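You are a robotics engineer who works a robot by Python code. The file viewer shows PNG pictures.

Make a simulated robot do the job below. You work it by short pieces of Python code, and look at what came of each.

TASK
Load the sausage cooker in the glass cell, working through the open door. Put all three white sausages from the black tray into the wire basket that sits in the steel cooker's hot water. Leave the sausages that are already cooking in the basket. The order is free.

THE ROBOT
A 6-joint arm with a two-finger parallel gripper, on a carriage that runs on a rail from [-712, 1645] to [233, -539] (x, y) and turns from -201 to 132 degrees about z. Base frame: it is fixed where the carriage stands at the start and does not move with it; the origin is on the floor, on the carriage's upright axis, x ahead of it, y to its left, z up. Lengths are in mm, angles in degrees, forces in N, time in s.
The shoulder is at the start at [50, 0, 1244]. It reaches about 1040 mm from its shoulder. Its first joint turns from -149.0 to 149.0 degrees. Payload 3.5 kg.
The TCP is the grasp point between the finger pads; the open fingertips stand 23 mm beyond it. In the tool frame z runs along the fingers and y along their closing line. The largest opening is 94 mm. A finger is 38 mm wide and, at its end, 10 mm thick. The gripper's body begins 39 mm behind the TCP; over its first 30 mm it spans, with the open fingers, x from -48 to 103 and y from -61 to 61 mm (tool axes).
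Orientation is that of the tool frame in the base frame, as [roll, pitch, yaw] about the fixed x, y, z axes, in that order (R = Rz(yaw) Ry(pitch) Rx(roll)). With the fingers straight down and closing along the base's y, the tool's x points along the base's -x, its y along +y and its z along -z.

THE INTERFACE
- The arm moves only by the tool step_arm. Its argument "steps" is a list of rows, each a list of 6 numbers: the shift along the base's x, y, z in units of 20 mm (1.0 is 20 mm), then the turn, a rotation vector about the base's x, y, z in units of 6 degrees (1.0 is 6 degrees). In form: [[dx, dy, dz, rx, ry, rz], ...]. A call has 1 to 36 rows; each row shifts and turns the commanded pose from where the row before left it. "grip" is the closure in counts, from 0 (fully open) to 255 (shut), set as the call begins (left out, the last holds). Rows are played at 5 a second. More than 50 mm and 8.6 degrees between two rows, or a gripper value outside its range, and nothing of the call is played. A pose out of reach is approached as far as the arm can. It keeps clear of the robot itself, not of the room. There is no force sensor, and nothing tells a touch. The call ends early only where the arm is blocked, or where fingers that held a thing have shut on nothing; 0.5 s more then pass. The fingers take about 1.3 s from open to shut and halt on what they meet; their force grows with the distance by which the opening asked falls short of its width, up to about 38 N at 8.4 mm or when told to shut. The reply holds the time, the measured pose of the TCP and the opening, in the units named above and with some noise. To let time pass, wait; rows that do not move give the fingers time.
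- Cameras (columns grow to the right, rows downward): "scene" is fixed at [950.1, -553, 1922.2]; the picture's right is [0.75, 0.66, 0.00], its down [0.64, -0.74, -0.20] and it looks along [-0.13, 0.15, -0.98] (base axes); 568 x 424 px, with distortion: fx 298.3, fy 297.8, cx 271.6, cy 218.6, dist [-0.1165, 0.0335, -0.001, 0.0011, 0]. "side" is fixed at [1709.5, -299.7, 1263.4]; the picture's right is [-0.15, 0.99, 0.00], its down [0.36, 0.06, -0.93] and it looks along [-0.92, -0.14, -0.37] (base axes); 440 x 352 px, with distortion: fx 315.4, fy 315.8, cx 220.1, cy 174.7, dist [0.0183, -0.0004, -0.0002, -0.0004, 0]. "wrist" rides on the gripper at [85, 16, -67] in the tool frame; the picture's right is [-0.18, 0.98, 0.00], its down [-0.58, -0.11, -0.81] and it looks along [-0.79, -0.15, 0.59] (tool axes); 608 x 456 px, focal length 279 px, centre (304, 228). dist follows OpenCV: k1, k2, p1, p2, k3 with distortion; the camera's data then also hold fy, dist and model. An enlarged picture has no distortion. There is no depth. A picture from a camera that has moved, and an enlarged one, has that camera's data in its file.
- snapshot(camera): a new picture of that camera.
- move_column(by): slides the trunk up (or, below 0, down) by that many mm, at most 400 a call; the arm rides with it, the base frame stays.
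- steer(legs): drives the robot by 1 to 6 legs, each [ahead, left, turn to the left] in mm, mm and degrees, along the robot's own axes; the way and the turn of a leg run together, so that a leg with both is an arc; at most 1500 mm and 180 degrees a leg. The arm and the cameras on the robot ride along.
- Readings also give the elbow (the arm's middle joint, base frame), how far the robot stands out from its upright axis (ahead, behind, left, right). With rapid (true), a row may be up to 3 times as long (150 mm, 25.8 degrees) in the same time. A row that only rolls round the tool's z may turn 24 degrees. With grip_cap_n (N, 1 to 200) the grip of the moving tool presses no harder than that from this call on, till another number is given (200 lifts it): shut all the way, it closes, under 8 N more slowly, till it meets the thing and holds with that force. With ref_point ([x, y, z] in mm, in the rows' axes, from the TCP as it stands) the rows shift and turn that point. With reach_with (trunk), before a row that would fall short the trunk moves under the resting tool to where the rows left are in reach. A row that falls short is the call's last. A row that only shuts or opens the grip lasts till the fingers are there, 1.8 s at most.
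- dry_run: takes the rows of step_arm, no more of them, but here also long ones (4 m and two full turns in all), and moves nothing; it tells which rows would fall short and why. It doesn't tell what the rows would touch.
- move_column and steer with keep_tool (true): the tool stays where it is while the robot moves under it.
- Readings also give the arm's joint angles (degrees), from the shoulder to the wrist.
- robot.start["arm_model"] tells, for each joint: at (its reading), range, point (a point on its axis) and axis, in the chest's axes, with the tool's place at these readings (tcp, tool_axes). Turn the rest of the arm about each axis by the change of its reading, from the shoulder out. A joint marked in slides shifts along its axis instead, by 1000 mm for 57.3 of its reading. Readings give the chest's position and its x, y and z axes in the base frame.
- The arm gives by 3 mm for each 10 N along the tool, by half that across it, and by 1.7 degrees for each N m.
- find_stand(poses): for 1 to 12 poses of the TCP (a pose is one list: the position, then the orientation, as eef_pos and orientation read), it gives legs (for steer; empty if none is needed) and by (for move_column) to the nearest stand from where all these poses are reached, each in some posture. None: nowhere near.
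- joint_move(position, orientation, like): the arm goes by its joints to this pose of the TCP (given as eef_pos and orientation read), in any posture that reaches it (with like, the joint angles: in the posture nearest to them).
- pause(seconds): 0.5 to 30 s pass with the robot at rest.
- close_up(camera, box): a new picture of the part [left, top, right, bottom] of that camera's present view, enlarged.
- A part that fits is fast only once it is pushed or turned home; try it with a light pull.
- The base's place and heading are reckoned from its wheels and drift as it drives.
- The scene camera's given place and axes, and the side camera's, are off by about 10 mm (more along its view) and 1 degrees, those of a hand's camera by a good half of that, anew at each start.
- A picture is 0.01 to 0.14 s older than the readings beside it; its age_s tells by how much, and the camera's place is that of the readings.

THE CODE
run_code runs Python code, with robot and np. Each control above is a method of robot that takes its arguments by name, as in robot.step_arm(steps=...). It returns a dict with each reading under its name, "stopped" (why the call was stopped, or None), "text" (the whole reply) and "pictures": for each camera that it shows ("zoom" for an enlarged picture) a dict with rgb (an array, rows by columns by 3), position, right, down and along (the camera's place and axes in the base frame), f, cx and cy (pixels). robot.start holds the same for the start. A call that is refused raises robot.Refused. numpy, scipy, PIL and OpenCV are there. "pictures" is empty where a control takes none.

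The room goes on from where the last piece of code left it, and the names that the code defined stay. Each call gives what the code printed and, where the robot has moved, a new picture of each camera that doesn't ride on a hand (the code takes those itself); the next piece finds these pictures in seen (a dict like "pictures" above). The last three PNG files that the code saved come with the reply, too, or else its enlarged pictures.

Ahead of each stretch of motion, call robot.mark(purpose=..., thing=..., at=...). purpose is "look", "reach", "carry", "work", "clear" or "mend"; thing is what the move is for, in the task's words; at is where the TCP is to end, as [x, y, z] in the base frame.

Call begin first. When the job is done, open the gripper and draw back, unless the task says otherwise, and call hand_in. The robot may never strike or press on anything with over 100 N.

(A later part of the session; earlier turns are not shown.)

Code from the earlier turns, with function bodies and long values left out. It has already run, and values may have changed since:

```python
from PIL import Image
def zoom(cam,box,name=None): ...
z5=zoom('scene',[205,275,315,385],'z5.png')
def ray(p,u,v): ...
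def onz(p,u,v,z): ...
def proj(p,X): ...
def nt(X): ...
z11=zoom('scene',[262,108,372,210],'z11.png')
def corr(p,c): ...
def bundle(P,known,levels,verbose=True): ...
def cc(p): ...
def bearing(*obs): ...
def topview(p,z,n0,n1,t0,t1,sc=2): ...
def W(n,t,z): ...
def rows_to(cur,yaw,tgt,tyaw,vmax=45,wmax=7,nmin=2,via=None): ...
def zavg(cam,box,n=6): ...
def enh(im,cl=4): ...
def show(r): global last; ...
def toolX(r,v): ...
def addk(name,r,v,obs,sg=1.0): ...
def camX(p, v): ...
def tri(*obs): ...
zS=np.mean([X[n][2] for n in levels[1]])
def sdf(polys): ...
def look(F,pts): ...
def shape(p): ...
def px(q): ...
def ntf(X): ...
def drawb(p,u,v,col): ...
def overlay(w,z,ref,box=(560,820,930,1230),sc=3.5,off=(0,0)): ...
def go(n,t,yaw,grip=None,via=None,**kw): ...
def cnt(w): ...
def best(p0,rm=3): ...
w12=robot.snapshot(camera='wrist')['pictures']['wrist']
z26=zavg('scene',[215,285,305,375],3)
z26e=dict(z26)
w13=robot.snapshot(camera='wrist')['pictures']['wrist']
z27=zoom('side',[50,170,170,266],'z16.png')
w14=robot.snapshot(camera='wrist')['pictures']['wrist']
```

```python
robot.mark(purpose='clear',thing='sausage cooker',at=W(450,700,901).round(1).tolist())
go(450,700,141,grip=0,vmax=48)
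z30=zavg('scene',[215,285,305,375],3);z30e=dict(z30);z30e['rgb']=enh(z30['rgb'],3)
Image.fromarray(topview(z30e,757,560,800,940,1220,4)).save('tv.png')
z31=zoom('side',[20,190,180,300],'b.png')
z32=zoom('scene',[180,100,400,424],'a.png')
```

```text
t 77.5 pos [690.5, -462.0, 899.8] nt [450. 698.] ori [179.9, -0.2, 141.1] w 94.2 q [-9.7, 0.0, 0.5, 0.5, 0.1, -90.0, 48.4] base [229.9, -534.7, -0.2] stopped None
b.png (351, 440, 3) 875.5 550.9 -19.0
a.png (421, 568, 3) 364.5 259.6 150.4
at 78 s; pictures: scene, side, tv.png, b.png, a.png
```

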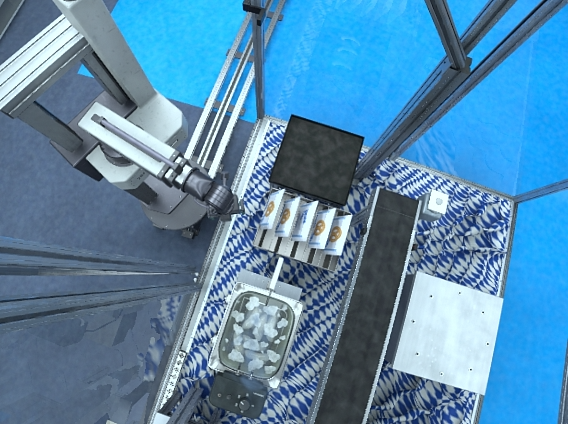

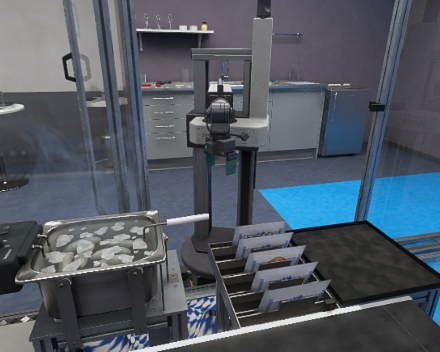

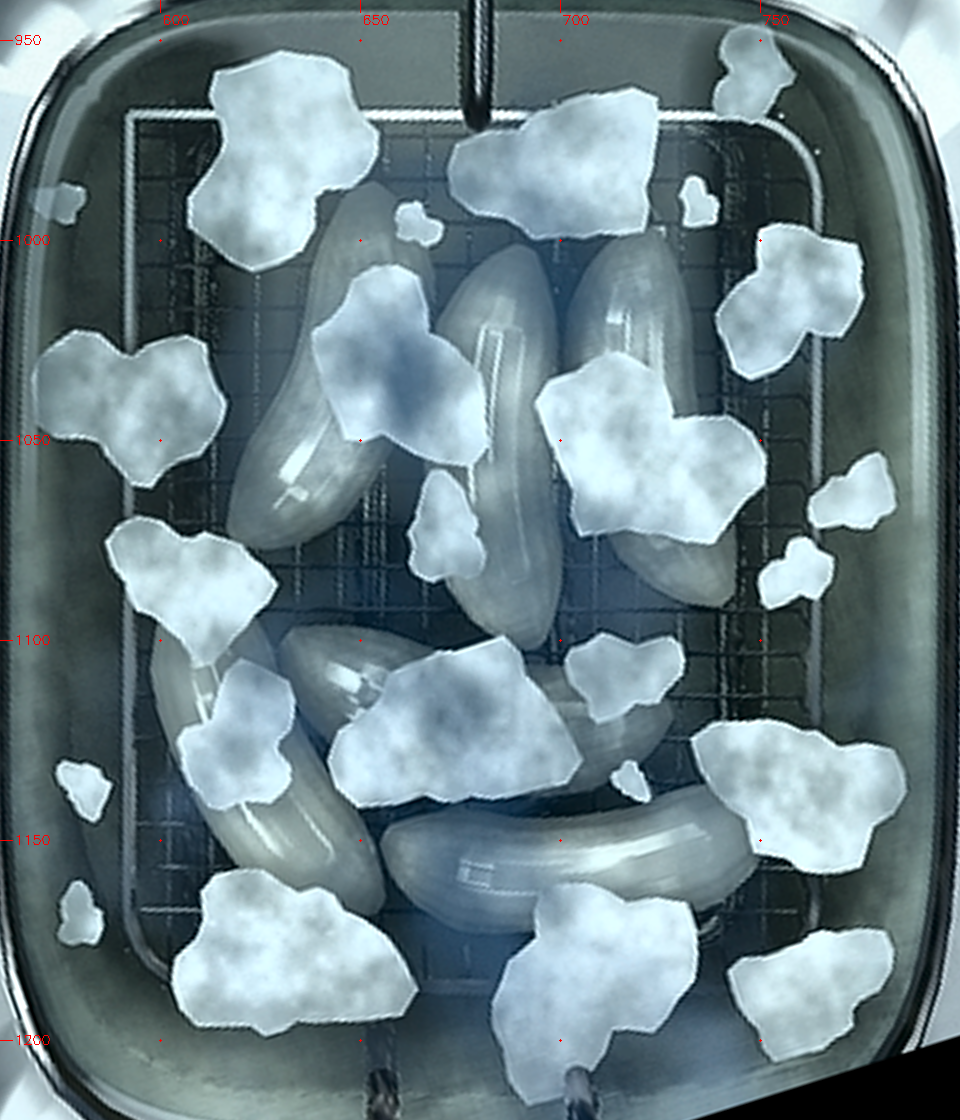

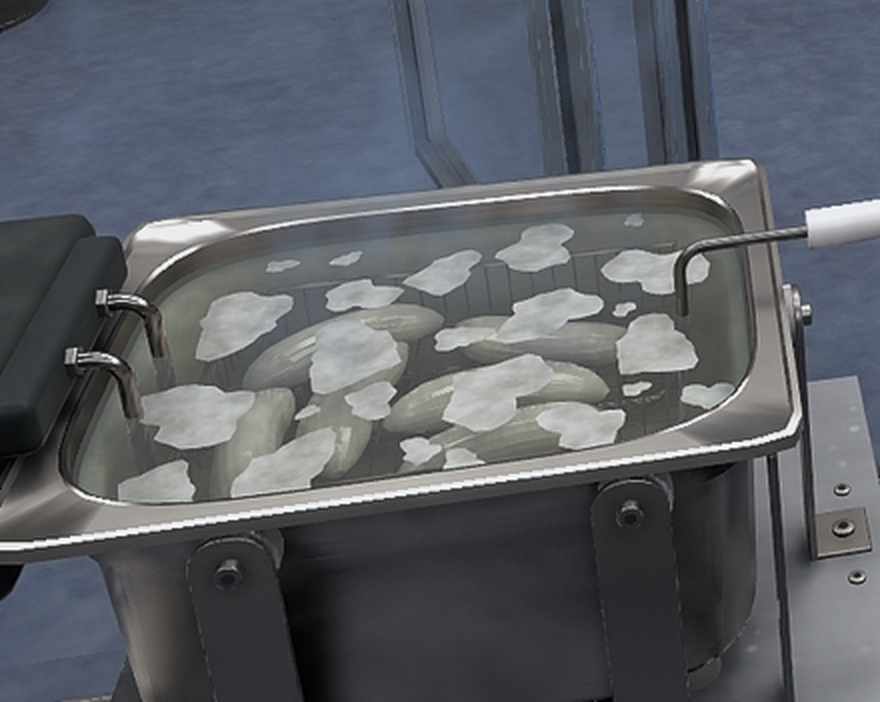

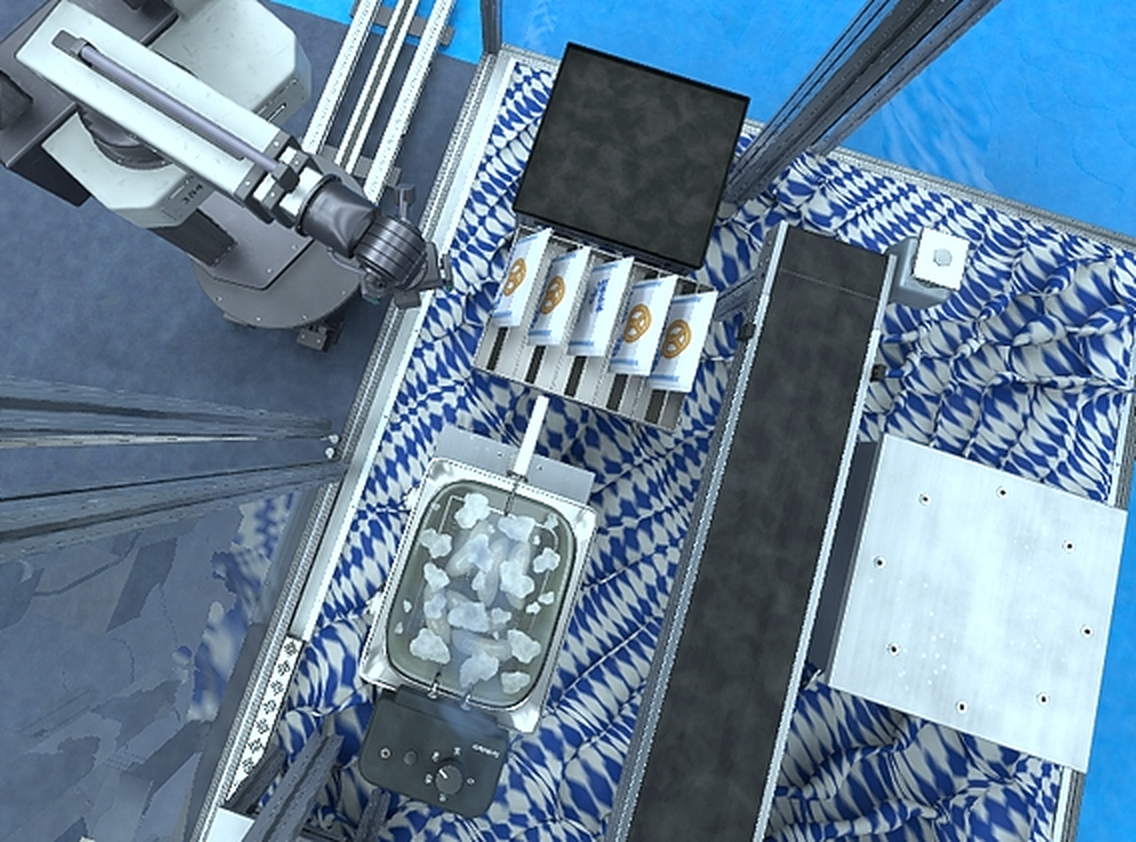

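Request:
hand_in()

```text
Handed in.
```

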